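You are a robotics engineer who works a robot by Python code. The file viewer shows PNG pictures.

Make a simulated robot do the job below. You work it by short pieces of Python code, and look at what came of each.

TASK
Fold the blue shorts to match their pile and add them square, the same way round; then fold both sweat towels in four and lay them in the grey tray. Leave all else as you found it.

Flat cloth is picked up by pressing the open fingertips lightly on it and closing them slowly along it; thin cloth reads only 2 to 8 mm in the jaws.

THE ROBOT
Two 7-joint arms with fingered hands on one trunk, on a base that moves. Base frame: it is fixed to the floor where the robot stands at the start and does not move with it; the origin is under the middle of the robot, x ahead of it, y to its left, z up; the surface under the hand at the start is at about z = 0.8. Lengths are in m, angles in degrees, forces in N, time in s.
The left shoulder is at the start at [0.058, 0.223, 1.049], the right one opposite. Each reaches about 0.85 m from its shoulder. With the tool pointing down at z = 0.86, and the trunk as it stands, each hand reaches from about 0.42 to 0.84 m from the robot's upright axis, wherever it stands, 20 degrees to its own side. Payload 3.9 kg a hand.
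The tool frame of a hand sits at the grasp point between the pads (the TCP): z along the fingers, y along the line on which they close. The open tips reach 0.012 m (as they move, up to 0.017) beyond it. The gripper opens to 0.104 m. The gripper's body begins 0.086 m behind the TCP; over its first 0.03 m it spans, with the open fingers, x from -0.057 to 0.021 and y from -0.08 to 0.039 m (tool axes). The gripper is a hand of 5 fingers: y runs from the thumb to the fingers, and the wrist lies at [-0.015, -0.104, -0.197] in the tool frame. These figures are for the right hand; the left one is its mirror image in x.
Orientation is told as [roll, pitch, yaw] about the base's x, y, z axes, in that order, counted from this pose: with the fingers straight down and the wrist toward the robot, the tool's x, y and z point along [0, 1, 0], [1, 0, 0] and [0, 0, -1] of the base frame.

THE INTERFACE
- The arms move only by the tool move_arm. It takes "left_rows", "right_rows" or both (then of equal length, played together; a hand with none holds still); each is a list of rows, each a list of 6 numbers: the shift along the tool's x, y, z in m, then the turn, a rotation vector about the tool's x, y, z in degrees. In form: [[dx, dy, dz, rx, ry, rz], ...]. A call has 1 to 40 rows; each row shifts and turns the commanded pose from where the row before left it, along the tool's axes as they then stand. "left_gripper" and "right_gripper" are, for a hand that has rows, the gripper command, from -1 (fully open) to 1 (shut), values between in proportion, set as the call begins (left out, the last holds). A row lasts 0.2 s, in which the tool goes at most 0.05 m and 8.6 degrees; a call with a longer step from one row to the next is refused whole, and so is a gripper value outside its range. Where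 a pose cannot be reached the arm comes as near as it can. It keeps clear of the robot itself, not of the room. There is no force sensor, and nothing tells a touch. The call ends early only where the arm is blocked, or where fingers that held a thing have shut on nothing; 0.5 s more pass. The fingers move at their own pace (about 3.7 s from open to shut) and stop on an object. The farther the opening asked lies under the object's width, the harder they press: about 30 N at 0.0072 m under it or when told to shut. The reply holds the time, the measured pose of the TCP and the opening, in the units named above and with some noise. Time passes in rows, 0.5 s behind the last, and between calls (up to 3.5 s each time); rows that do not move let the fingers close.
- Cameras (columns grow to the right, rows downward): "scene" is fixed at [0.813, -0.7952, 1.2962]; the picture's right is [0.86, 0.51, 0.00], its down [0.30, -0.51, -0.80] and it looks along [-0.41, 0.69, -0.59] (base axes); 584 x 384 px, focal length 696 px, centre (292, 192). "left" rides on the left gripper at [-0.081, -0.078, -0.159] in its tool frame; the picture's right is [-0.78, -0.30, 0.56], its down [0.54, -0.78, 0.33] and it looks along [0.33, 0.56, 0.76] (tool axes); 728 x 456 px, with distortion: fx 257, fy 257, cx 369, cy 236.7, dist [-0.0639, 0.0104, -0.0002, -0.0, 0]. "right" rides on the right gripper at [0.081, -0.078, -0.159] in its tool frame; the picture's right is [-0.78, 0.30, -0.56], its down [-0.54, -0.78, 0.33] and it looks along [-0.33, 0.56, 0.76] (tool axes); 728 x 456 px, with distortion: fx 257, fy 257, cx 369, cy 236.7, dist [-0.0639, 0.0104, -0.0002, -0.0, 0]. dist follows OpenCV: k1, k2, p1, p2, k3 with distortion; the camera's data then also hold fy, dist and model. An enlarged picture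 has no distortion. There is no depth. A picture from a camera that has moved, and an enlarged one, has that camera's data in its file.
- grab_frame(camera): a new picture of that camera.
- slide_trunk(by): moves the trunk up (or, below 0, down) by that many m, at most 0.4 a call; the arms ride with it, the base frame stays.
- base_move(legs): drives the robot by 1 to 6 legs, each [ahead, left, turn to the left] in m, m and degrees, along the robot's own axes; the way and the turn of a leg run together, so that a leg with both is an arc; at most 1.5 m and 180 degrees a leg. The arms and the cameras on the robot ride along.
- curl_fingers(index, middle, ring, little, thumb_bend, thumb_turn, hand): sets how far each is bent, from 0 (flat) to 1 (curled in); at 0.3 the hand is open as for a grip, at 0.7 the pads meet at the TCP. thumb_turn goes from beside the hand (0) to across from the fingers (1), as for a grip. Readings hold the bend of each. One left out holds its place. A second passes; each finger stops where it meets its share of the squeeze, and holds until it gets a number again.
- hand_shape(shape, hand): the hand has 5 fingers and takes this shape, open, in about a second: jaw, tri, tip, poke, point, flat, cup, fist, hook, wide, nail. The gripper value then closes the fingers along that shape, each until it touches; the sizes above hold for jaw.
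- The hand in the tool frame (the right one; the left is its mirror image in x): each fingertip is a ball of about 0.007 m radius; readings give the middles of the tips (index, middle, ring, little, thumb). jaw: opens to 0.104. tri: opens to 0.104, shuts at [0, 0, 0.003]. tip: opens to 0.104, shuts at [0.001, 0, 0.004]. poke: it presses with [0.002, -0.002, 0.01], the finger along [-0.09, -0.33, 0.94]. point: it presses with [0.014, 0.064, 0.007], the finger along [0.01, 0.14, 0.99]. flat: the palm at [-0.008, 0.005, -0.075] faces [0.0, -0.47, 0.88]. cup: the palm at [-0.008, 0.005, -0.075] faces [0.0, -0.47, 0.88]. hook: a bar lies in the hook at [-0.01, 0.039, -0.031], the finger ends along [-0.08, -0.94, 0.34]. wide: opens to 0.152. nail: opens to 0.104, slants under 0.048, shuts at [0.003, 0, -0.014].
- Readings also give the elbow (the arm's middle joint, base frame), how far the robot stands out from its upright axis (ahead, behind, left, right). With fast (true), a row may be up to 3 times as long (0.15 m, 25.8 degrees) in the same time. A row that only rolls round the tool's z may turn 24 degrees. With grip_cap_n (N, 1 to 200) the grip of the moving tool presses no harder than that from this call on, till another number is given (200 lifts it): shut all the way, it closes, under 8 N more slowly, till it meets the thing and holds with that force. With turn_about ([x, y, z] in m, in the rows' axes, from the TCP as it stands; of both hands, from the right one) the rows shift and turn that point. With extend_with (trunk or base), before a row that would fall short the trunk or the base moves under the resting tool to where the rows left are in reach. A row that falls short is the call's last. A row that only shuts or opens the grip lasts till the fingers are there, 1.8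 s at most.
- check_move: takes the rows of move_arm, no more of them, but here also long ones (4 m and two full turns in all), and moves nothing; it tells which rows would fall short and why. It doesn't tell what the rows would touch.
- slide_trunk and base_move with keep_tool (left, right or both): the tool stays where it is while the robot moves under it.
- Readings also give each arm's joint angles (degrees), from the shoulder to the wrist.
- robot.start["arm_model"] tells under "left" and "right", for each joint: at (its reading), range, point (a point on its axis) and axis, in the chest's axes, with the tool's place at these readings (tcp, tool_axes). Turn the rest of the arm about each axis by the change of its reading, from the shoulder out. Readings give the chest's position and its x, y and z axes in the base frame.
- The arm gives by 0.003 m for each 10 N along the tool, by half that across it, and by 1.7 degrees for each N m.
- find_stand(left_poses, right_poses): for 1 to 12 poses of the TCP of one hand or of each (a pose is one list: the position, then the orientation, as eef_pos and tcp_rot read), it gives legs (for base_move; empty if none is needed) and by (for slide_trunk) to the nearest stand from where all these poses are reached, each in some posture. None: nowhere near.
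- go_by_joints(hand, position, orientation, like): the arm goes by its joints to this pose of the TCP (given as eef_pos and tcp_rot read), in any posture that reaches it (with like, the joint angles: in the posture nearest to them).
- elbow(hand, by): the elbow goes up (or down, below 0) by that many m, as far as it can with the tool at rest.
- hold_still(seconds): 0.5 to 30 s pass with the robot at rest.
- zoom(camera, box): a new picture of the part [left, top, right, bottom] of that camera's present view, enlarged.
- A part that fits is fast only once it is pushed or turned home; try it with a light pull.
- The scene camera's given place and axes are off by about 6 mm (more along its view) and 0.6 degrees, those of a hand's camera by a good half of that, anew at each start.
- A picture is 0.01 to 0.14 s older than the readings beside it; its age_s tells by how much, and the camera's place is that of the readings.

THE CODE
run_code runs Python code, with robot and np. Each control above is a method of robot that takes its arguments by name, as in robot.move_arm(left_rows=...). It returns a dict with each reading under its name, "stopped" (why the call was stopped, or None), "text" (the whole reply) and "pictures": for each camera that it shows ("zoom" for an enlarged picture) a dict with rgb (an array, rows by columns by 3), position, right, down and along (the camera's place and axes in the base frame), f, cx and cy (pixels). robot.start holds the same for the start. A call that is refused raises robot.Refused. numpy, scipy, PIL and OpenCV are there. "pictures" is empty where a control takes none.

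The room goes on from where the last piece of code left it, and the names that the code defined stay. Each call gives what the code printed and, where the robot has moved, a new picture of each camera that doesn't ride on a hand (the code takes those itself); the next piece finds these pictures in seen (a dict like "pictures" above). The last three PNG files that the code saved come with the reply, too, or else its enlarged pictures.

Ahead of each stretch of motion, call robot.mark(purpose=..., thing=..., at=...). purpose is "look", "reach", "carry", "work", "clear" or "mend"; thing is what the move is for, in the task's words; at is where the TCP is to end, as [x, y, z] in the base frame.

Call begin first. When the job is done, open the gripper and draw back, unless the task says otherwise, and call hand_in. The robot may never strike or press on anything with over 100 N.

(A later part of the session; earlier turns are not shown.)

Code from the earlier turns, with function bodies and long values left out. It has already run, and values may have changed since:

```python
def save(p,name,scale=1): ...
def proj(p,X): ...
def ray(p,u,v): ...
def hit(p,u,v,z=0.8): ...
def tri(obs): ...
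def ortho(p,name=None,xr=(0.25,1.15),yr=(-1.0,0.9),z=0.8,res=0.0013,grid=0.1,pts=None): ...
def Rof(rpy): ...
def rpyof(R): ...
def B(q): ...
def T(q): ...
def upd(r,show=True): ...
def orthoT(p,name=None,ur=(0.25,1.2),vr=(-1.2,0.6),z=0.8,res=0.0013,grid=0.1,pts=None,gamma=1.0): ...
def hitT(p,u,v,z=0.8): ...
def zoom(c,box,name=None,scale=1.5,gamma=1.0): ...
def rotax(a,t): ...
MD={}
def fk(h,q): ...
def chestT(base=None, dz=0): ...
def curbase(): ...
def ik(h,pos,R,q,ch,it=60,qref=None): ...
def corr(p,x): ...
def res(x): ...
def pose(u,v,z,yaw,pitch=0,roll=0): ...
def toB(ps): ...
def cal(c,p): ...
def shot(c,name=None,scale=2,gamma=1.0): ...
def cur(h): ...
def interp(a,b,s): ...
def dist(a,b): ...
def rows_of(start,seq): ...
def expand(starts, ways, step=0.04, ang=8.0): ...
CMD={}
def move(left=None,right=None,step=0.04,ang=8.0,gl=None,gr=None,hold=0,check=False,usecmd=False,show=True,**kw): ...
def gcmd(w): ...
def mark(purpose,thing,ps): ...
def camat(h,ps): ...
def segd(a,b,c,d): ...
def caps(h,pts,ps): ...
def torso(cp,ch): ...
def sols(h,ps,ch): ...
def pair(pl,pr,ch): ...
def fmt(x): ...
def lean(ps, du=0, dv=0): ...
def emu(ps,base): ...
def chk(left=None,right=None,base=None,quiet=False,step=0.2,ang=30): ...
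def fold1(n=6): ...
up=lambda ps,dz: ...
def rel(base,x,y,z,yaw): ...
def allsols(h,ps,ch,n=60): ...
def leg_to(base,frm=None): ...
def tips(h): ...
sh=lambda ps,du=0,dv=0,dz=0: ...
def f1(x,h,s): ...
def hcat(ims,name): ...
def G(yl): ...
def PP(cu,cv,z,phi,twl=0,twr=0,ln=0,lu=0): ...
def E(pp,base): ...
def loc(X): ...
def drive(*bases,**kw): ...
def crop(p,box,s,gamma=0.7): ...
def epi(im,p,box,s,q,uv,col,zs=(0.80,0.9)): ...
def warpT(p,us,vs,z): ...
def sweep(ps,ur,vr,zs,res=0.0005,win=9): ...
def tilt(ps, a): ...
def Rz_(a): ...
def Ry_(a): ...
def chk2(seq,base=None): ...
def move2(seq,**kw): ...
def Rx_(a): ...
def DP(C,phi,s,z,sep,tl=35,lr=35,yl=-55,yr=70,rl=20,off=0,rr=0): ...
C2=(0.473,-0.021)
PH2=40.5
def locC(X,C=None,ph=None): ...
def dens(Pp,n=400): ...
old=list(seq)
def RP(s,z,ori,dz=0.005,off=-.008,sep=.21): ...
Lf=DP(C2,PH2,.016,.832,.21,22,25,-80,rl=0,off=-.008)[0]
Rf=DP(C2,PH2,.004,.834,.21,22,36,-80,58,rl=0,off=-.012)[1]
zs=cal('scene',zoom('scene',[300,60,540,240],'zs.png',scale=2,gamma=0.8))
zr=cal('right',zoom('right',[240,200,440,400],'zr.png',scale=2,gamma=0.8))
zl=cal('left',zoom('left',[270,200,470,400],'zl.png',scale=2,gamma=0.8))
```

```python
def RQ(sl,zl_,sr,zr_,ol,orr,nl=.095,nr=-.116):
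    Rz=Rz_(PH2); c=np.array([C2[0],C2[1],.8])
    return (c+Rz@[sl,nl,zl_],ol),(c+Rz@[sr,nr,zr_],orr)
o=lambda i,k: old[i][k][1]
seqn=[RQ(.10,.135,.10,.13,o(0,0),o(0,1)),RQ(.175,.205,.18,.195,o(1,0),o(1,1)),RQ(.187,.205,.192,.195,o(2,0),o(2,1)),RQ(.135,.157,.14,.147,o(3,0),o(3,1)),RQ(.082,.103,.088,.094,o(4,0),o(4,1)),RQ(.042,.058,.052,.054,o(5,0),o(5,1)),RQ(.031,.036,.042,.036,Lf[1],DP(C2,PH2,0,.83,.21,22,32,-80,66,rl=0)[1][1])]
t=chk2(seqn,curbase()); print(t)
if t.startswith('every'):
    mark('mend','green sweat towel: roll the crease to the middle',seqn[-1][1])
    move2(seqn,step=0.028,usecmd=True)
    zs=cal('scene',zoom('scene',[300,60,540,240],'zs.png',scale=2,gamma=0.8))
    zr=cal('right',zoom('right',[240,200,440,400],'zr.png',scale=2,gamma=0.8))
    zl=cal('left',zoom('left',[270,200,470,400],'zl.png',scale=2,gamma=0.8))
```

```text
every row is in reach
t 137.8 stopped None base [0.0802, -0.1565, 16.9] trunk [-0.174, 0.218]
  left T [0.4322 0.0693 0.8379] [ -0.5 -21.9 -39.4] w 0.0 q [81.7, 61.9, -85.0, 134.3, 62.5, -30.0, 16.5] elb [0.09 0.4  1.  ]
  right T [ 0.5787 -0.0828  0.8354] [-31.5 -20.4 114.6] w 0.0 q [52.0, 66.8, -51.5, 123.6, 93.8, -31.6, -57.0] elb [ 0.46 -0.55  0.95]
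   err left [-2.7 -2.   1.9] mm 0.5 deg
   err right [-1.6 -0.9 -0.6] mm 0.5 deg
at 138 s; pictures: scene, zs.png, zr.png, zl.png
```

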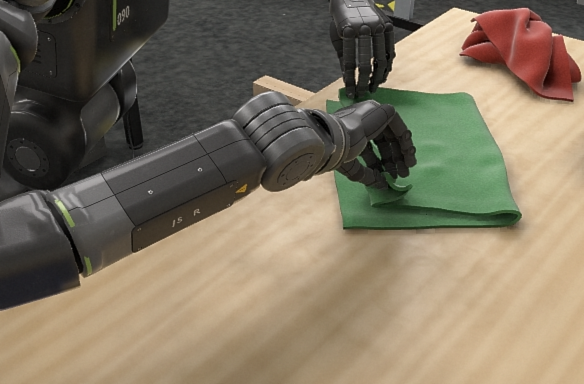

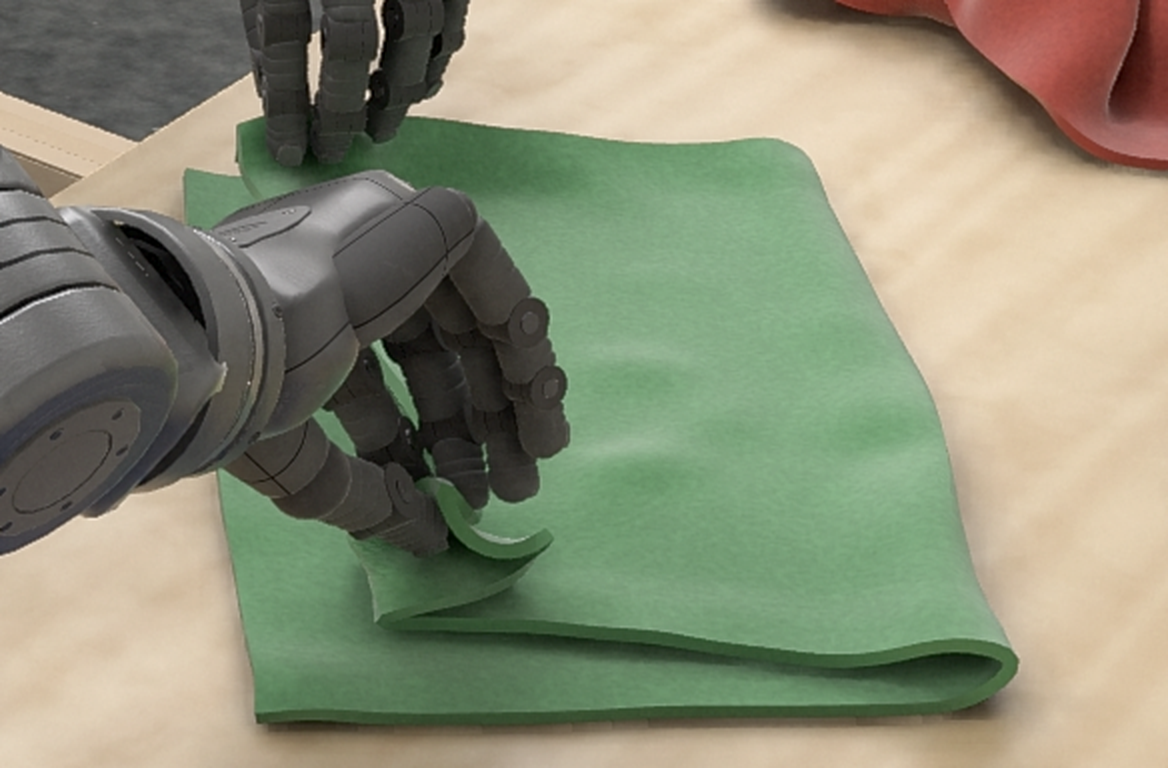

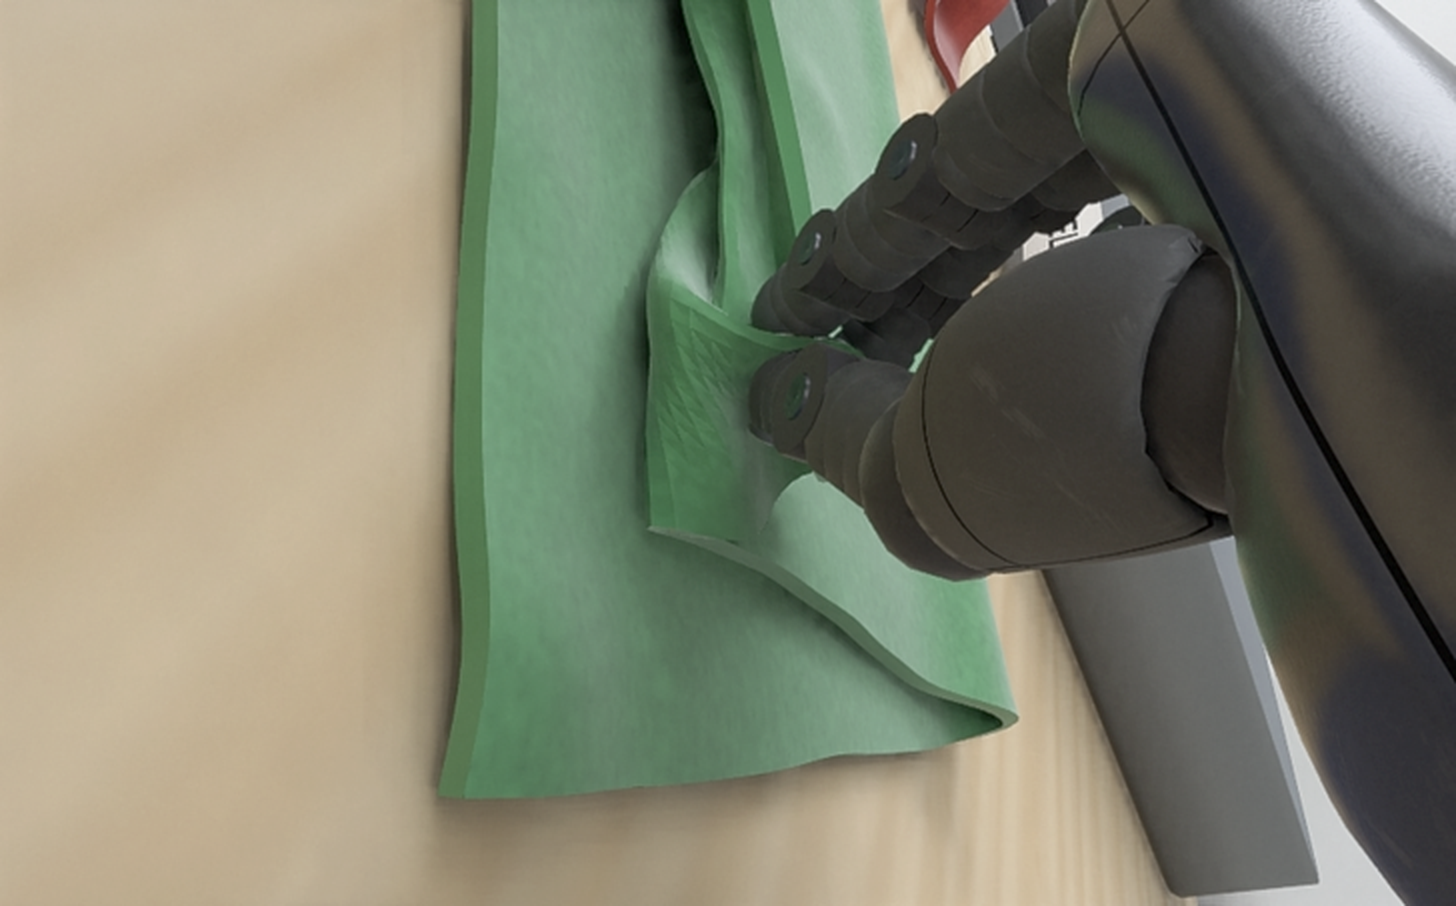

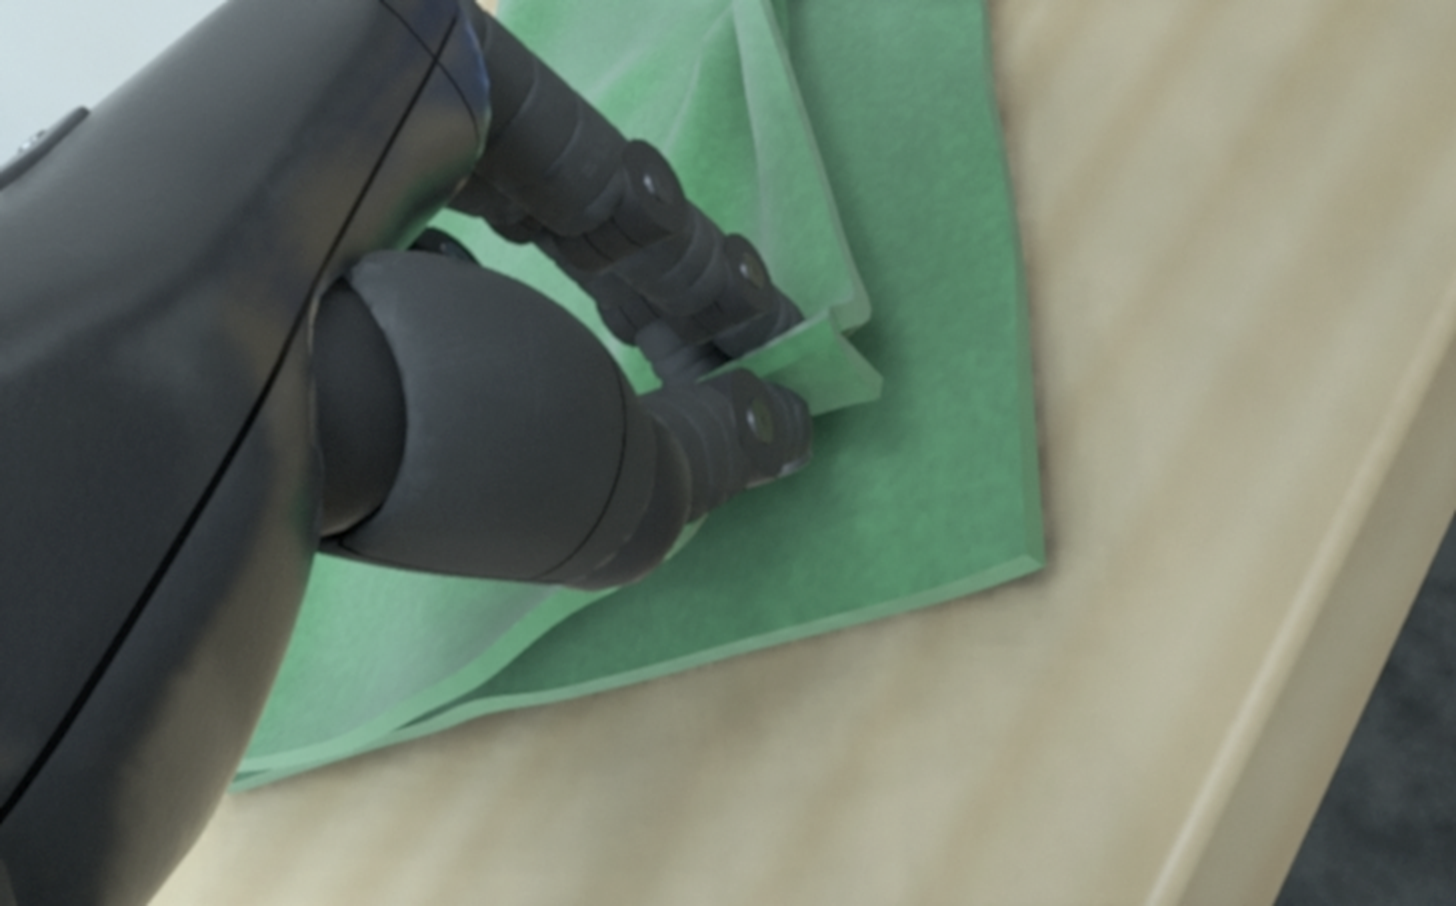

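```python
L0,R0=CMD['left'],CMD['right']
def shl(ps,ds,dn,dz): return (ps[0]+Rz_(PH2)@[ds,dn,dz],ps[1])
mark('clear','green sweat towel',shl(R0,-.008,-.01,.006))
move(left=[shl(L0,0,.006,.004)],right=[shl(R0,-.006,-.008,.004)],step=0.003,gl=gcmd(.034),gr=gcmd(.034),hold=3,usecmd=True)
zs=cal('scene',zoom('scene',[300,60,540,240],'zs.png',scale=2,gamma=0.8))
zr=cal('right',zoom('right',[240,200,440,400],'zr.png',scale=2,gamma=0.8))
zl=cal('left',zoom('left',[270,200,470,400],'zl.png',scale=2,gamma=0.8))
```

```text
t 139.3 stopped None base [0.0802, -0.1565, 16.9] trunk [-0.174, 0.218]
Traceback (most recent call last):
  File "code84", line 4, in <module>
    move(left=[shl(L0,0,.006,.004)],right=[shl(R0,-.006,-.008,.004)],step=0.003,gl=gcmd(.034),gr=gcmd(.034),hold=3,usecmd=True)
    ~~~~^^^^^^^^^^^^^^^^^^^^^^^^^^^^^^^^^^^^^^^^^^^^^^^^^^^^^^^^^^^^^^^^^^^^^^^^^^^^^^^^^^^^^^^^^^^^^^^^^^^^^^^^^^^^^^^^^^^^^^^
  File "code9", line 38, in move
    r=upd(robot.move_arm(**args,**kw),show)
  File "code5", line 16, in upd
    rp=rpyof(RT.T@Rof(S[h+'_tcp_rot']))
                  ~~~^^^^^^^^^^^^^^^^^
  File "code5", line 3, in Rof
    def Rof(rpy): return Rot.from_euler('xyz',rpy,degrees=True).as_matrix()@R0
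                         ~~~~~~~~~~~~~~~~~~~~~~~~~~~~~~~~~~~~~~~~~~~~~~~~~~^~~
ValueError: setting an array element with a sequence. The requested array has an inhomogeneous shape after 2 dimensions. The detected shape was (2, 3) + inhomogeneous part.
at 139 s; pictures: scene
```

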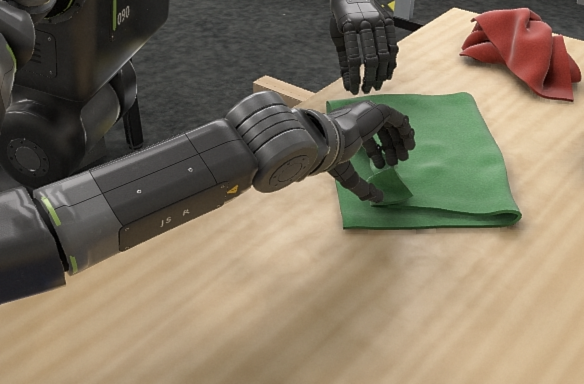

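```python
Lh,Rh=L0,R0
R0=np.array([[0,1,0],[1,0,0],[0,0,-1.]]).T
CMD['left']=shl(Lh,0,.006,.004); CMD['right']=shl(Rh,-.006,-.008,.004)
import types,builtins
used=set()
def names(co):
    s=set(co.co_names)
    for c in co.co_consts:
        if isinstance(c,types.CodeType): s|=names(c)
    return s
for k,v in list(globals().items()):
    if isinstance(v,types.FunctionType) and v.__code__.co_filename.startswith('code'):
        used|={n for n in names(v.__code__) if n in globals() and not isinstance(globals()[n],(types.FunctionType,types.ModuleType))}
print(sorted(used))
print(cur('left'),CMD['left']); print(cur('right'),CMD['right'])
zs=cal('scene',zoom('scene',[300,60,540,240],'zs.png',scale=2,gamma=0.8))
zr=cal('right',zoom('right',[240,200,440,400],'zr.png',scale=2,gamma=0.8))
zl=cal('left',zoom('left',[270,200,470,400],'zl.png',scale=2,gamma=0.8))
```

```text
['C2', 'CAL', 'CAMT', 'CMD', 'HIST', 'HS', 'MD', 'OBS', 'P', 'P0', 'PH2', 'R0', 'RT', 'Rot', 'S', 'SEED', 'TH', 'UC', 'V0', 'cams', 'interp1d', 'old', 'rng', 'robot']
(array([0.42839544, 0.0758833 , 0.8419    ]), array([[ 0.63721058,  0.71747217,  0.28141847],
       [ 0.77064714, -0.58933829, -0.24245281],
       [-0.00810246,  0.37136784, -0.92845047]])) (array([0.43097833, 0.07593389, 0.84      ]), array([[ 0.63607822,  0.71543786,  0.28905566],
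       [ 0.77162458, -0.58976146, -0.2382791 ],
       [ 0.        ,  0.37460659, -0.92718385]]))
(array([ 0.57986012, -0.09203663,  0.8392    ]), array([[-0.85467938, -0.38769563,  0.34527563],
       [-0.19298355,  0.85467026,  0.48197105],
       [-0.48195488,  0.3452982 , -0.80528793]])) (array([ 0.58090617, -0.09191021,  0.84      ]), array([[-0.853264  , -0.38997234,  0.34621109],
       [-0.19386223,  0.85353279,  0.48363128],
       [-0.48410534,  0.34554791, -0.80388971]]))
at 139 s; pictures: zs.png, zr.png, zl.png
```

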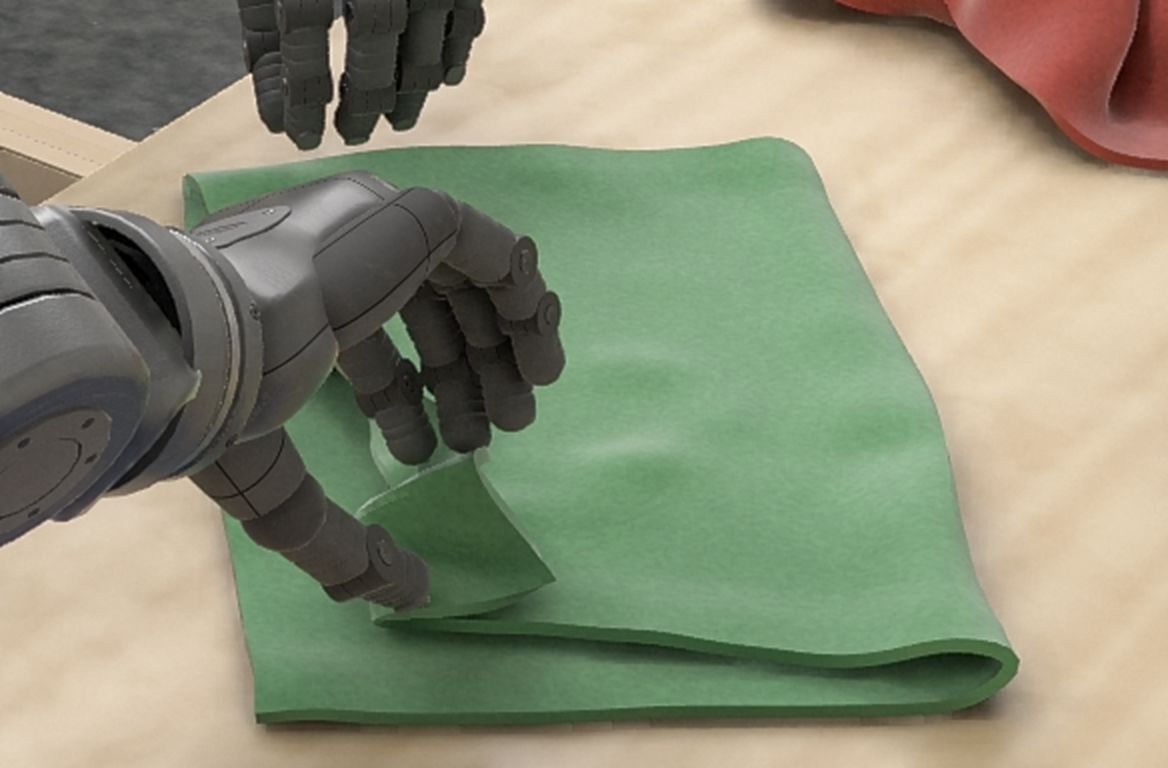

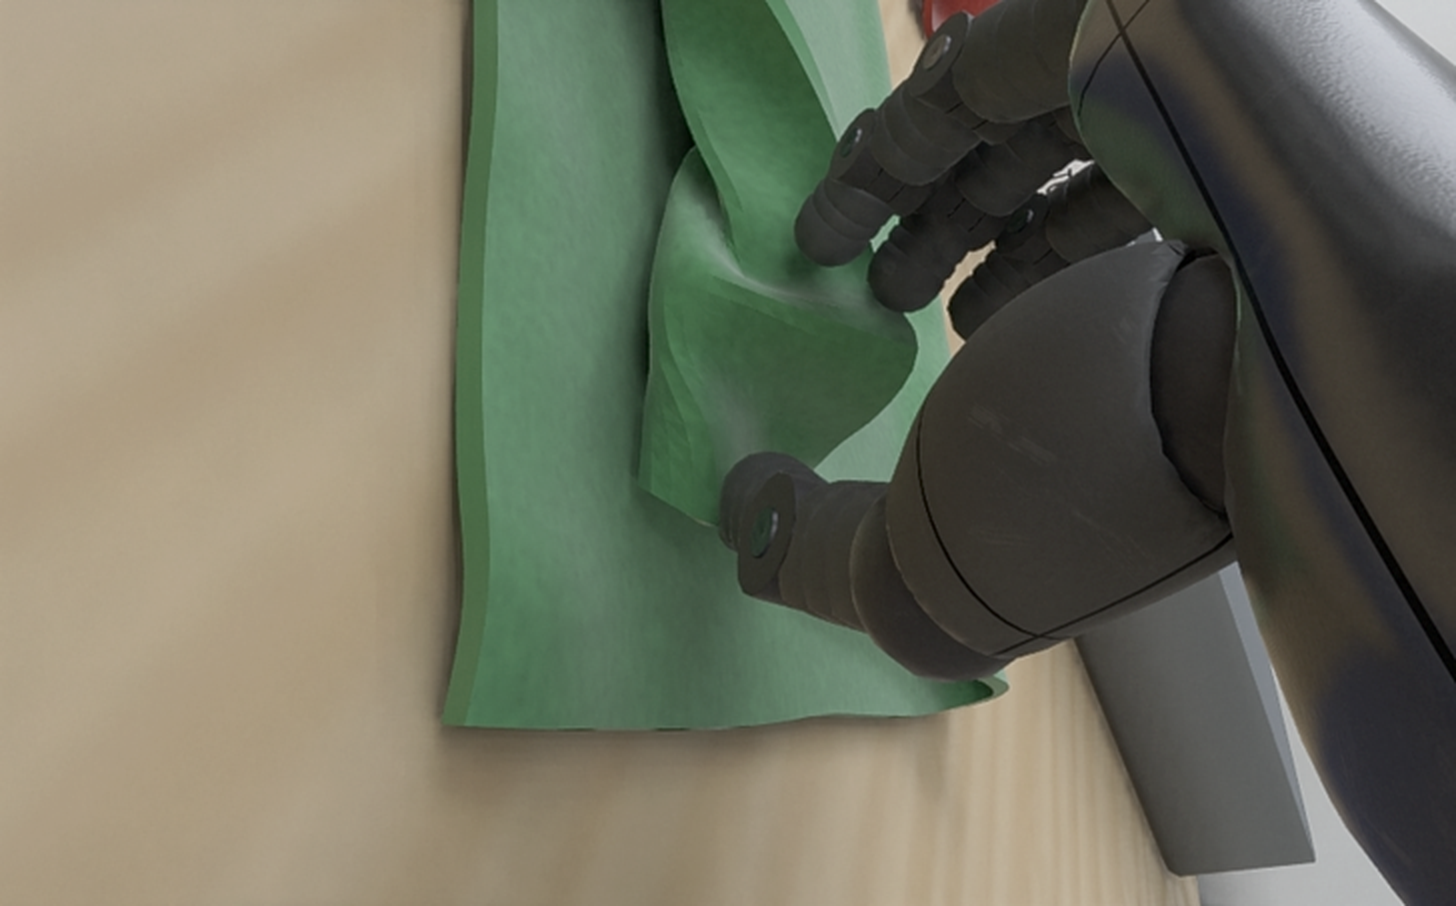

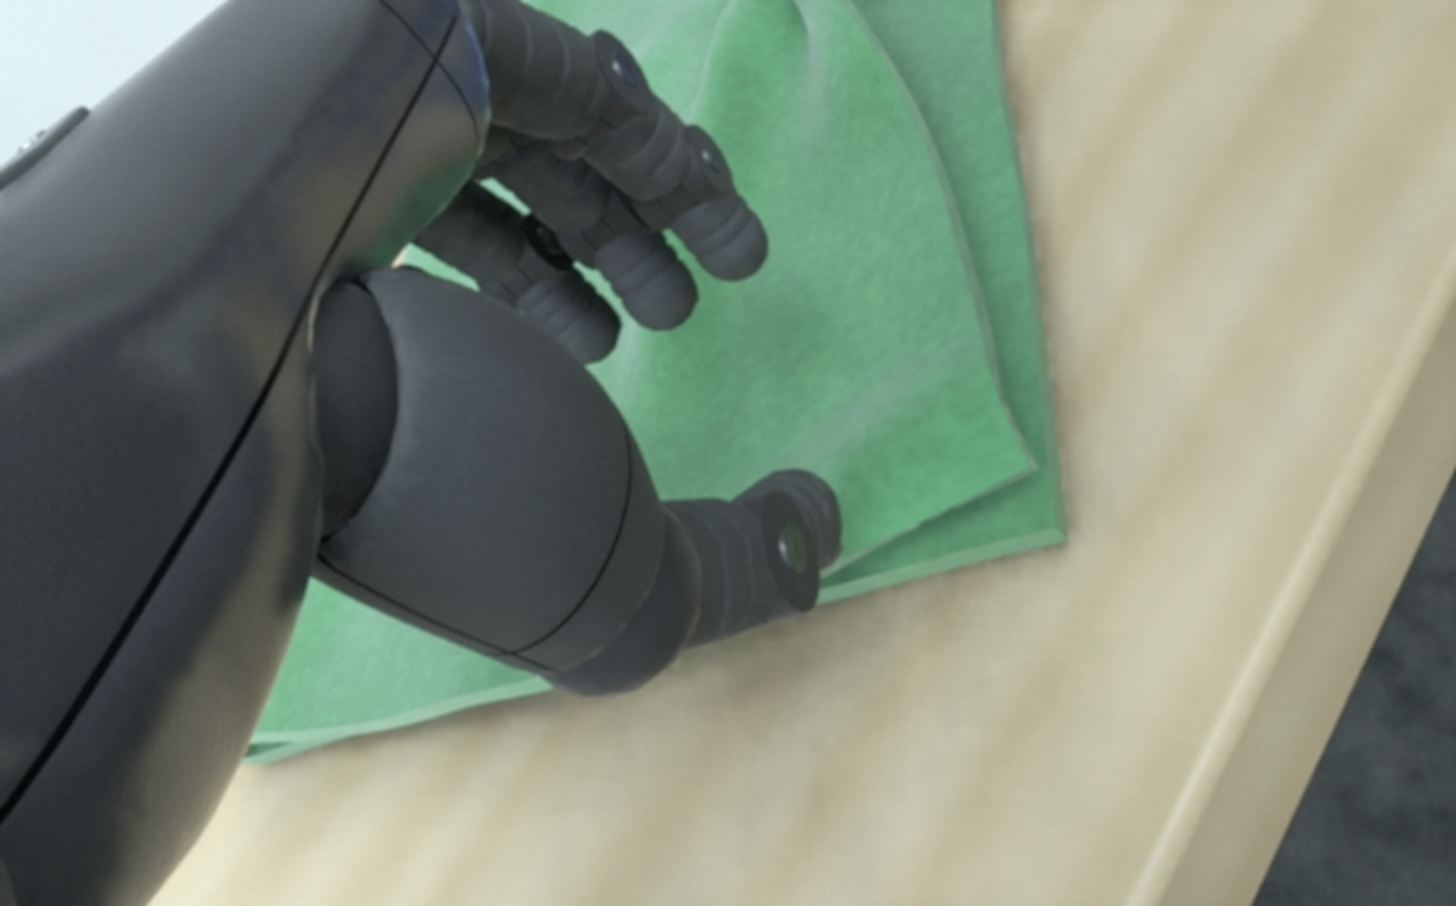

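```python
pl=shot('left','l.png'); pr=shot('right','r.png')
for nm,obs in [('apex',[(zs,484/2,453/2),(zr,912/2,335/2)]),('bend',[(zs,376/2,620/2),(zr,640/2,485/2)]),('Qr',[(zs,257/2,717/2),(zr,450/2,722/2)]),('crease r',[(zs,1018/2,660/2),(zr,1008/2,688/2)])]:
    X,e=tri(obs); print(nm,locC(T(X)),e)
for z in(.812,.82,.83): print('tip',locC(hitT(zs,554/2,579/2,z)), proj(zr,B(hitT(zs,554/2,579/2,z)))*2)
print([locC(t) for t in tips('right')])
print('upper left corner',locC(hitT(zl,1034/2,467/2,.81)),'Ql',locC(hitT(zl,1063/2,538/2,.803)))
zl2=cal('left',zoom('left',[340,110,470,260],'zl2.png',scale=2,gamma=0.8))
```

```text
apex [ 0.058 -0.111  0.046] [array([-0. ,  3.8]), array([ 4., -4.])]
bend [ 0.027 -0.136  0.006] [array([-1.8,  6.1]), array([ 8.8, -6.9])]
Qr [-0.01 -0.17 -0.  ] [array([-3.5,  6. ]), array([14.1, -9.8])]
crease r [ 0.194 -0.169  0.016] [array([-0.1,  1.2]), array([ 0.9, -0.9])]
tip [ 0.079 -0.121  0.012] [809.30524091 437.99076357]
tip [ 0.076 -0.132  0.02 ] [845.75847294 479.99682332]
tip [ 0.073 -0.146  0.03 ] [895.90463909 537.78162686]
[array([ 0.039, -0.099,  0.041]), array([ 0.052, -0.106,  0.049]), array([ 0.063, -0.112,  0.061]), array([ 0.069, -0.119,  0.079]), array([ 0.03 , -0.146,  0.028])]
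upper left corner [-0.006  0.117  0.01 ] Ql [-0.006  0.126  0.003]
at 139 s; pictures: l.png, r.png, zl2.png
```

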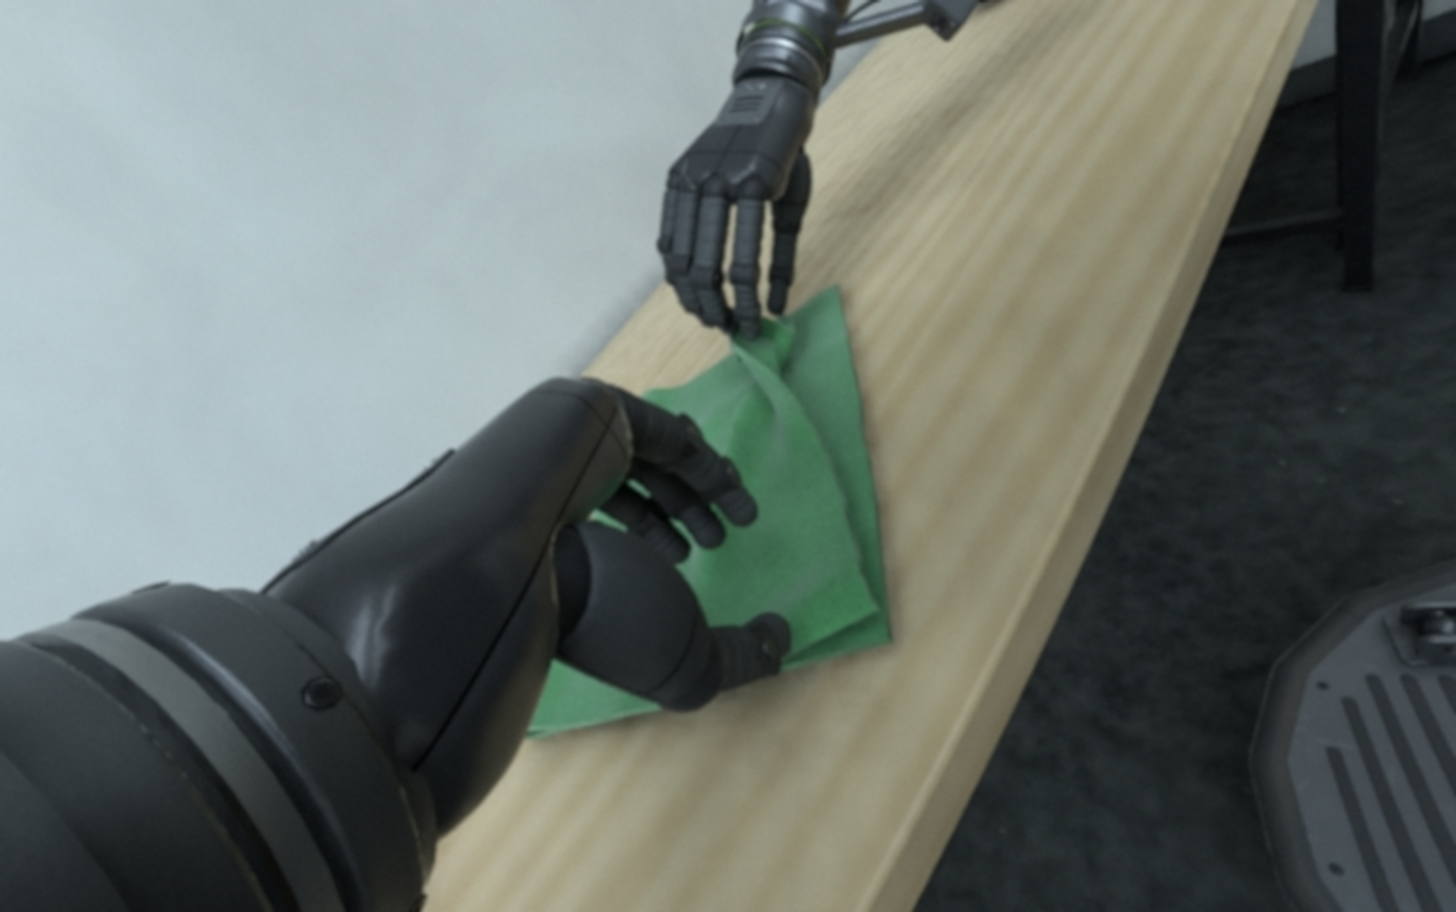

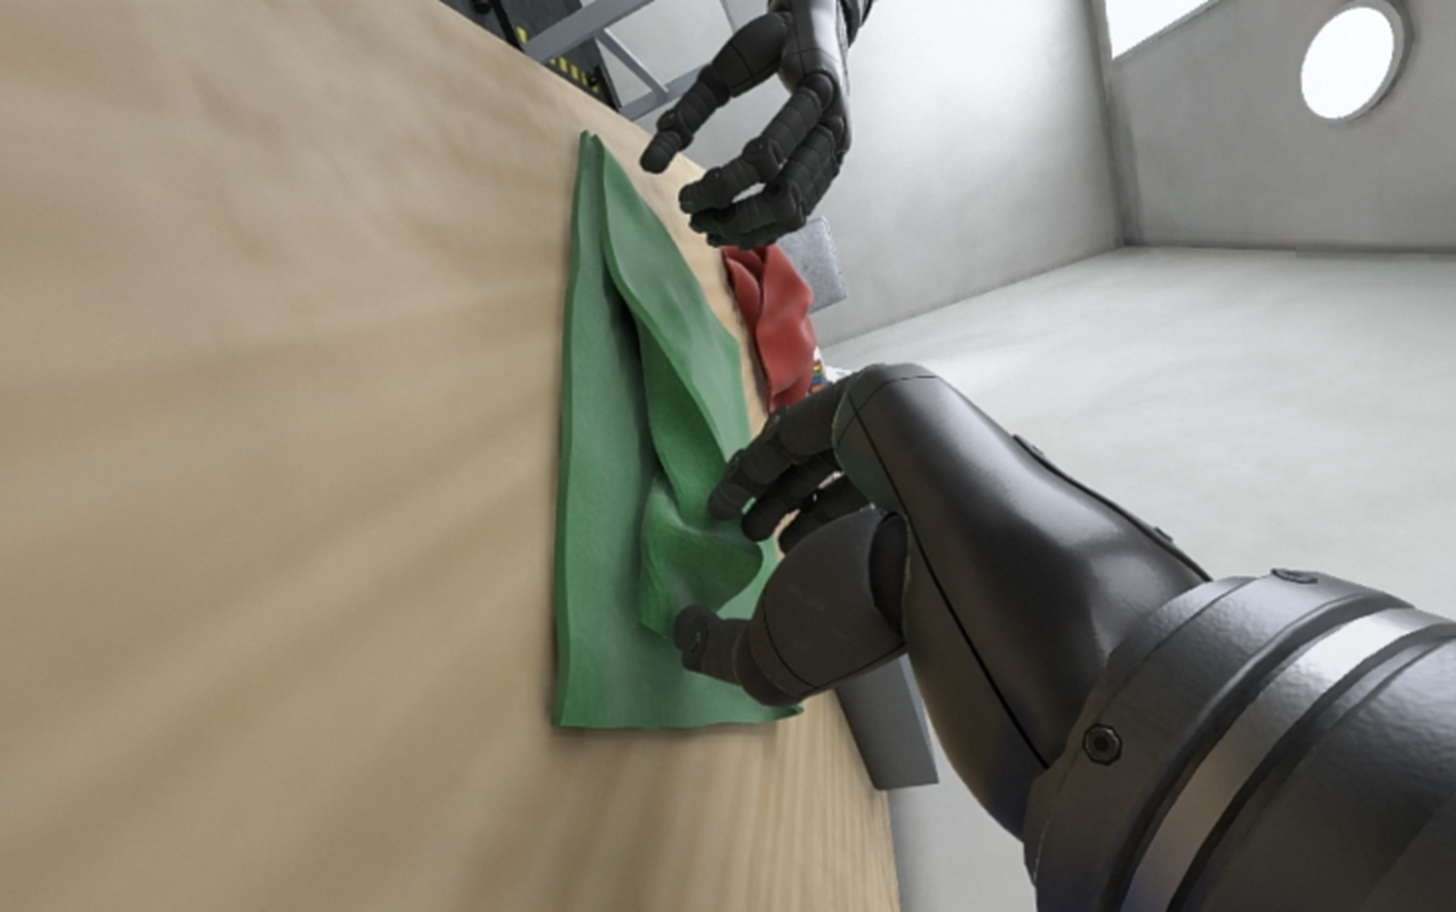

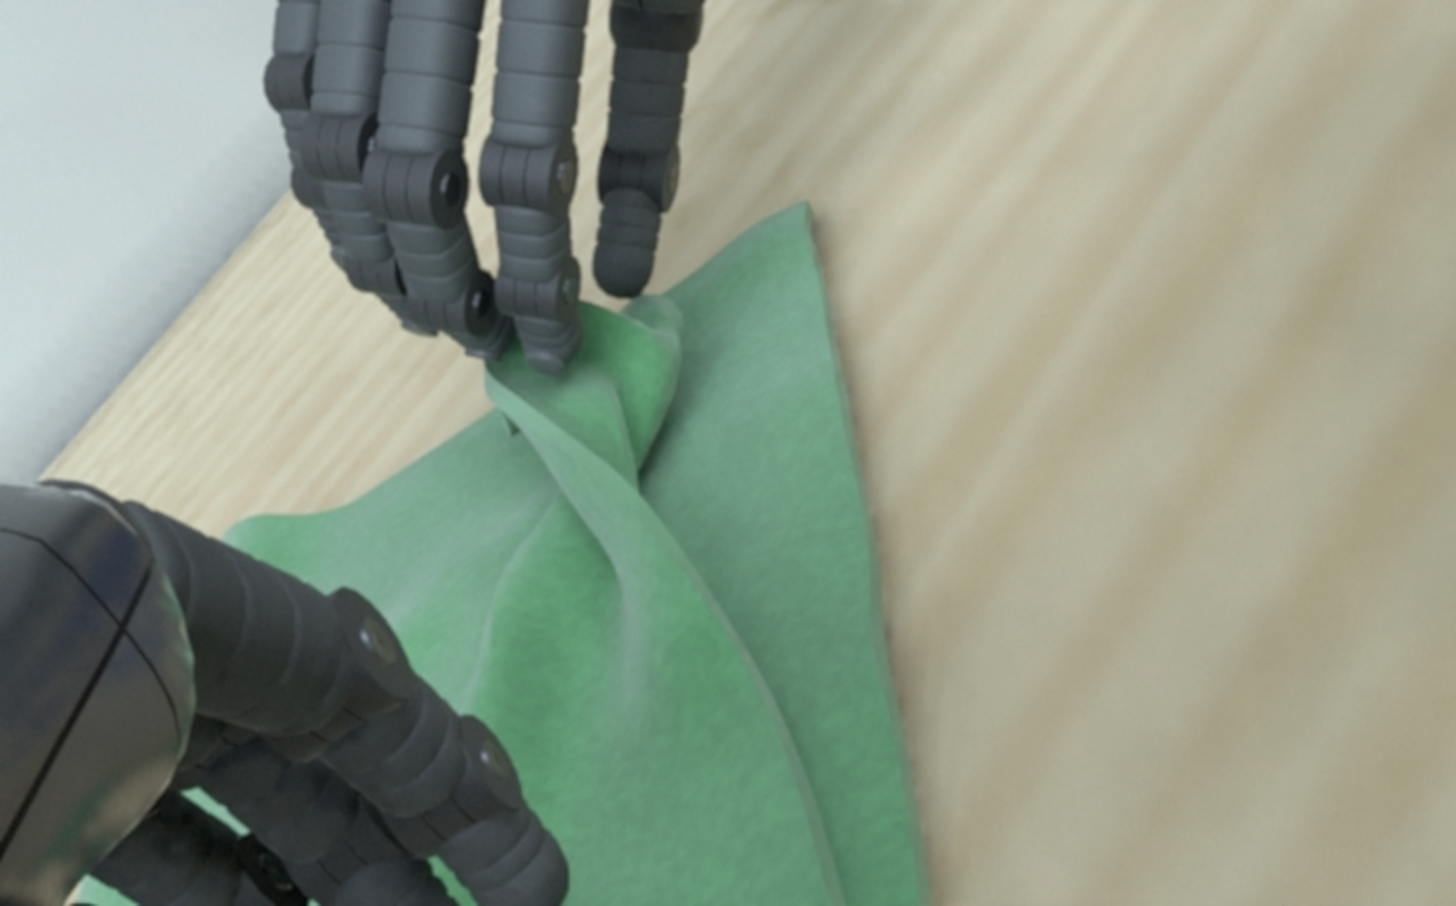

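```python
def L2T(s,n,z=0): return np.array([C2[0],C2[1],.8])+Rz_(PH2)@[s,n,z]
cm=L2T(.0975,-.021); print(cm)
HS=0.095
def show(r): return r if isinstance(r,str) else (round(r[0],3),r[1].round(0).astype(int).tolist(),r[2].round(0).astype(int).tolist())
for base in [tuple(curbase()),(0.1,-0.1,10),(0.1,0,5),(0.1,0.05,-5),(0.12,0.08,-5),(0.1,0.12,-15),(0.05,0.0,0),(0.1,0.15,-25)]:
    for twl in (0,20):
        pp=PP(cm[0],cm[1],.815,-49.5,twl,0)
        print(np.round(base,2),twl,show(pair(pp[0],pp[1],chestT(base))))
```

```text
[0.56077799 0.02635266 0.8       ]
[ 0.1  -0.14 24.6 ] 0 L
[ 0.1  -0.14 24.6 ] 20 L
[ 0.1 -0.1 10. ] 0 (np.float64(0.086), [96, 6, -91, 28, 123, -111, -122], [77, 32, -81, 135, 32, -84, 68])
[ 0.1 -0.1 10. ] 20 (np.float64(0.094), [90, 16, -76, 45, 116, -101, -97], [77, 32, -81, 135, 32, -84, 68])
[0.1 0.  5. ] 0 R
[0.1 0.  5. ] 20 R
[ 0.1   0.05 -5.  ] 0 (np.float64(0.086), [89, 20, -76, 57, 117, -98, -95], [67, 45, -67, 136, 45, -69, 40])
[ 0.1   0.05 -5.  ] 20 (np.float64(0.094), [87, 28, -75, 68, 117, -85, -76], [67, 45, -67, 136, 45, -69, 40])
[ 0.12  0.08 -5.  ] 0 (np.float64(0.086), [88, 20, -76, 62, 118, -95, -90], [64, 53, -65, 141, 47, -66, 38])
[ 0.12  0.08 -5.  ] 20 (np.float64(0.094), [87, 27, -76, 73, 116, -81, -71], [64, 53, -65, 141, 47, -66, 38])
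[  0.1    0.12 -15.  ] 0 (np.float64(0.086), [87, 28, -75, 66, 118, -92, -87], [68, 46, -65, 129, 57, -62, 23])
[  0.1    0.12 -15.  ] 20 (np.float64(0.094), [86, 35, -76, 77, 117, -78, -68], [68, 46, -65, 129, 57, -62, 23])
[0.05 0.   0.  ] 0 L
[0.05 0.   0.  ] 20 (np.float64(0.094), [91, 14, -75, 39, 116, -96, -93], [69, 40, -68, 128, 43, -71, 42])
[  0.1    0.15 -25.  ] 0 (np.float64(0.086), [86, 41, -75, 76, 120, -86, -82], [71, 37, -67, 120, 64, -60, 11])
[  0.1    0.15 -25.  ] 20 (np.float64(0.094), [86, 48, -77, 86, 118, -72, -63], [71, 37, -67, 120, 64, -60, 11])
at 139 s; pictures: none, as the robot has not moved
```

```python
HS=0.08
def test(poses,base,dz=0):
    return [show(pair(p[0],p[1],chestT(base,dz))) for p in poses]
side=[PP(.893,.455,.97,90,0,0,20),PP(.893,.335,.835,90,0,0,25),PP(.893,.30,.97,90,0,0,20),PP(.893,.17,.835,90,0,0,20)]
for base in [(0.2,0.15,40),(0.2,0.15,55),(0.2,0.05,50),(0.2,0.15,70),(0.22,0.1,60)]:
    print(base); 
    for r in test(side,base): print('   ',r)
stack=[PP(.965,.31,.97,0,0,0,25),PP(.82,.31,.835,0,0,0,30)]
for base in [(0.2,0.15,10)]:
    print(base)
    for r in test(stack,base): print('   ',r)
```

```text
(0.2, 0.15, 40)
    R
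    L
    L
    L
(0.2, 0.15, 55)
    L
    L
    L
    L
(0.2, 0.05, 50)
    L
    L
    L
    L
(0.2, 0.15, 70)
    L
    L
    L
    L
(0.22, 0.1, 60)
    L
    L
    L
    L
(0.2, 0.15, 10)
    L
    (np.float64(0.056), [91, 37, -82, 69, 119, -54, -93], [77, 29, -65, 89, 70, -50, -40])
at 139 s; pictures: none, as the robot has not moved
```

```python
print(chestT(), {h:MD[h]['rng'].tolist() for h in MD})
def PQ(cu,cv,z,phi,twl=0,twr=0,ln=0,al=5,ar=-8,hs=None,lnr=None):
    hs=HS if hs is None else hs
    Rz=Rz_(phi); c=np.array([cu,cv,z])
    l=Ry_(-ln)@lean(pose(0,0,0,-90+twl),0,al)[1]; r=Ry_(-(ln if lnr is None else lnr))@lean(pose(0,0,0,90+twr),0,ar)[1]
    return (c+Rz@[0,hs,0],Rz@l),(c-Rz@[0,hs,0],Rz@r)
import itertools,time
t0=time.time()
for base in [(0.2,0.15,35),(0.2,0.15,50)]:
  for al,ar,twr in [(20,10,-20),(25,20,-30),(30,30,-30)]:
    side=[PQ(.885,.45,.97,90,20,twr,20,al,ar),PQ(.885,.335,.835,90,20,twr,25,al,ar),PQ(.885,.30,.97,90,20,twr,20,al,ar),PQ(.885,.18,.835,90,20,twr,20,al,ar)]
    print(base,al,ar,twr)
    for r in test(side,base): print('   ',r)
for base in [(0.2,0.15,0),(0.2,0.15,10),(0.2,0.17,5)]:
  for cv in (.28,.31):
    stack=[PQ(.955,cv,.96,0,20,0,30),PQ(.82,cv,.835,0,20,0,30)]
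    print(base,cv)
    for r in test(stack,base): print('   ',r)
print(time.time()-t0)
```

```text
(array([ 0.11758692, -0.14051195,  1.0552    ]), array([[ 8.96136912e-01, -4.16092000e-01,  1.54469447e-01],
       [ 4.10067463e-01,  9.09348837e-01,  7.03309319e-02],
       [-1.69700000e-01,  3.00000000e-04,  9.85500000e-01]])) {'left': [[-66.0, 170.0], [-23.0, 147.0], [-147.0, 147.0], [2.0, 144.0], [-164.0, 164.0], [-115.0, 115.0], [-172.0, 172.0]], 'right': [[-66.0, 170.0], [-23.0, 147.0], [-147.0, 147.0], [2.0, 144.0], [-164.0, 164.0], [-115.0, 115.0], [-172.0, 172.0]]}
(0.2, 0.15, 35) 20 10 -20
    R
    R
    R
    L
(0.2, 0.15, 35) 25 20 -30
    R
    R
    R
    L
(0.2, 0.15, 35) 30 30 -30
    R
    (np.float64(0.058), [97, -11, -109, 76, 13, -70, 89], [86, 28, -52, 34, 94, -75, -123])
    (np.float64(0.035), [109, -12, -96, 78, 28, -74, 80], [105, 30, -67, 31, 103, -87, -118])
    L
(0.2, 0.15, 50) 20 10 -20
    R
    L
    L
    L
(0.2, 0.15, 50) 25 20 -30
    R
    L
    L
    L
(0.2, 0.15, 50) 30 30 -30
    (np.float64(0.058), [105, -13, -92, 65, 29, -51, 66], [107, 32, -68, 22, 99, -83, -114])
    L
    L
    L
(0.2, 0.15, 0) 0.28
    R
    (np.float64(0.064), [97, 57, -97, 92, 115, -27, -64], [79, 19, -66, 80, 77, -50, -51])
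(0.2, 0.15, 0) 0.31
    R
    (np.float64(0.064), [94, 59, -93, 89, 119, -30, -71], [80, 15, -68, 77, 75, -49, -48])
(0.2, 0.15, 10) 0.28
    L
    (np.float64(0.064), [94, 40, -91, 81, 116, -32, -68], [75, 34, -63, 91, 73, -50, -43])
(0.2, 0.15, 10) 0.31
    L
    (np.float64(0.064), [92, 43, -88, 79, 119, -35, -73], [77, 29, -65, 89, 70, -50, -40])
(0.2, 0.17, 5) 0.28
    (np.float64(0.064), [100, 18, -69, 33, 111, -59, -80], [98, 6, -54, 31, 91, -65, -81])
    (np.float64(0.064), [97, 47, -97, 88, 113, -27, -61], [76, 29, -63, 87, 76, -51, -49])
(0.2, 0.17, 5) 0.31
    (np.float64(0.064), [100, 19, -68, 29, 113, -62, -84], [100, 1, -54, 24, 91, -63, -82])
    (np.float64(0.064), [94, 50, -93, 86, 117, -30, -68], [78, 25, -65, 85, 74, -50, -46])
1.1574947834014893
at 139 s; pictures: none, as the robot has not moved
```

```python
def tooltips(h):
    c=cur(h); return (tips(h)-c[0])@c[1]
print(tooltips('right').round(4))
Rsw=Rz_(PH2)@tilt(pose(0,0,0,32),-13)[1]
tipm=np.array([-0.011,0.040,0.010])   # middle fingertip at 0.066 opening
def bytip(s,n,z,Rm=Rsw,tp=tipm): return (L2T(s,n,z)-Rm@tp,Rm)
Rc_=CMD['right']
mid=interp(Rc_,bytip(.09,-.088,.06),0.5); mid=(mid[0]+[0,0,.022],mid[1])
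sw=[mid,bytip(.094,-.086,.055),bytip(.092,-.088,.026),bytip(.04,-.117,.021),bytip(-.012,-.146,.021),bytip(-.03,-.155,.05)]
print(chk(right=sw))
for p in sw: print(locC(p[0]),[locC(p[0]+p[1]@q).tolist() for q in ([0.006,.04,.009],tipm,[-.028,.04,.006],[0,-.041,.008])])
```

```text
[[ 0.0059  0.0239  0.0045]
 [-0.011   0.0237  0.0044]
 [-0.0272  0.0245  0.0001]
 [-0.0437  0.0266 -0.012 ]
 [ 0.0001 -0.0252  0.0027]]
every row is in reach
[ 0.045 -0.111  0.081] [[0.067, -0.077, 0.076], [0.08, -0.088, 0.078], [0.092, -0.099, 0.086], [0.02, -0.143, 0.069]]
[ 0.057 -0.096  0.074] [[0.085, -0.071, 0.056], [0.094, -0.086, 0.055], [0.104, -0.1, 0.059], [0.022, -0.118, 0.075]]
[ 0.055 -0.098  0.045] [[0.083, -0.073, 0.027], [0.092, -0.088, 0.026], [0.102, -0.102, 0.03], [0.02, -0.12, 0.046]]
[ 0.003 -0.127  0.04 ] [[0.031, -0.102, 0.022], [0.04, -0.117, 0.021], [0.05, -0.131, 0.025], [-0.032, -0.149, 0.041]]
[-0.049 -0.156  0.04 ] [[-0.021, -0.131, 0.022], [-0.012, -0.146, 0.021], [-0.002, -0.16, 0.025], [-0.084, -0.178, 0.041]]
[-0.067 -0.165  0.069] [[-0.039, -0.14, 0.051], [-0.03, -0.155, 0.05], [-0.02, -0.169, 0.054], [-0.102, -0.187, 0.07]]
at 139 s; pictures: scene
```

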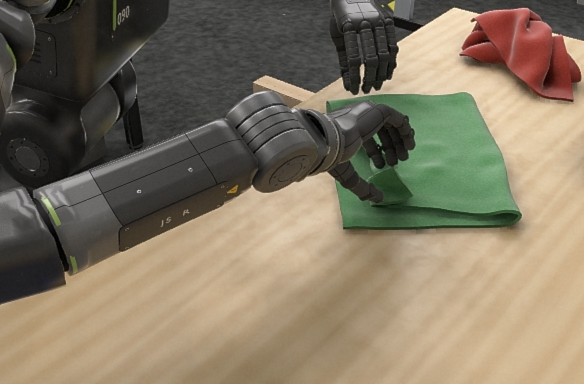

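```python
tipm=np.array([-0.011,0.040,0.005])
bt=lambda s,n,z: bytip(s,n,z,Rsw,tipm)
mid=interp(CMD['right'],bt(.09,-.088,.06),0.5); mid=(mid[0]+[0,0,.02],mid[1])
sw=[mid,bt(.096,-.086,.052),bt(.092,-.088,.024)]
Lc_=CMD['left']; Lup=(L2T(.09,.12,.125),Rz_(PH2)@tilt(pose(0,0,0,-85),12)[1])
lw=[interp(Lc_,Lup,f) for f in (.45,.85,1)]
print(chk(lw,sw))
mark('mend','green sweat towel: turned-over corner',sw[-1])
move(left=lw,right=sw,step=0.025,gr=gcmd(.066),gl=gcmd(.05),usecmd=True)
print([locC(t) for t in tips('right')])
zs=cal('scene',zoom('scene',[300,60,540,240],'zs.png',scale=2,gamma=0.8))
pr=shot('right','r.png',gamma=.8)
pl=shot('left','l.png',gamma=.8)
```

```text
every row is in reach
t 141.7 stopped None base [0.0801, -0.1565, 16.9] trunk [-0.174, 0.218]
  left T [0.4612 0.129  0.9272] [ -0.3 -11.8 -44.5] w 0.0493 q [99.5, 58.7, -79.8, 119.6, 102.8, -50.4, -10.1] elb [0.12 0.4  1.05]
  right T [ 0.5777 -0.0606  0.8379] [ 0.1 13.  72.6] w 0.0653 q [79.3, 41.5, -63.2, 111.6, 73.3, -84.2, 16.3] elb [ 0.55 -0.41  0.97]
   err left [-2.3  0.3  2.2] mm 0.4 deg
   err right [-0.5  0.3  0. ] mm 0.1 deg
[array([ 0.082, -0.073,  0.025]), array([ 0.092, -0.087,  0.024]), array([ 0.101, -0.1  ,  0.029]), array([ 0.115, -0.111,  0.04 ]), array([ 0.019, -0.12 ,  0.044])]
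at 142 s; pictures: scene, zs.png, r.png, l.png
```

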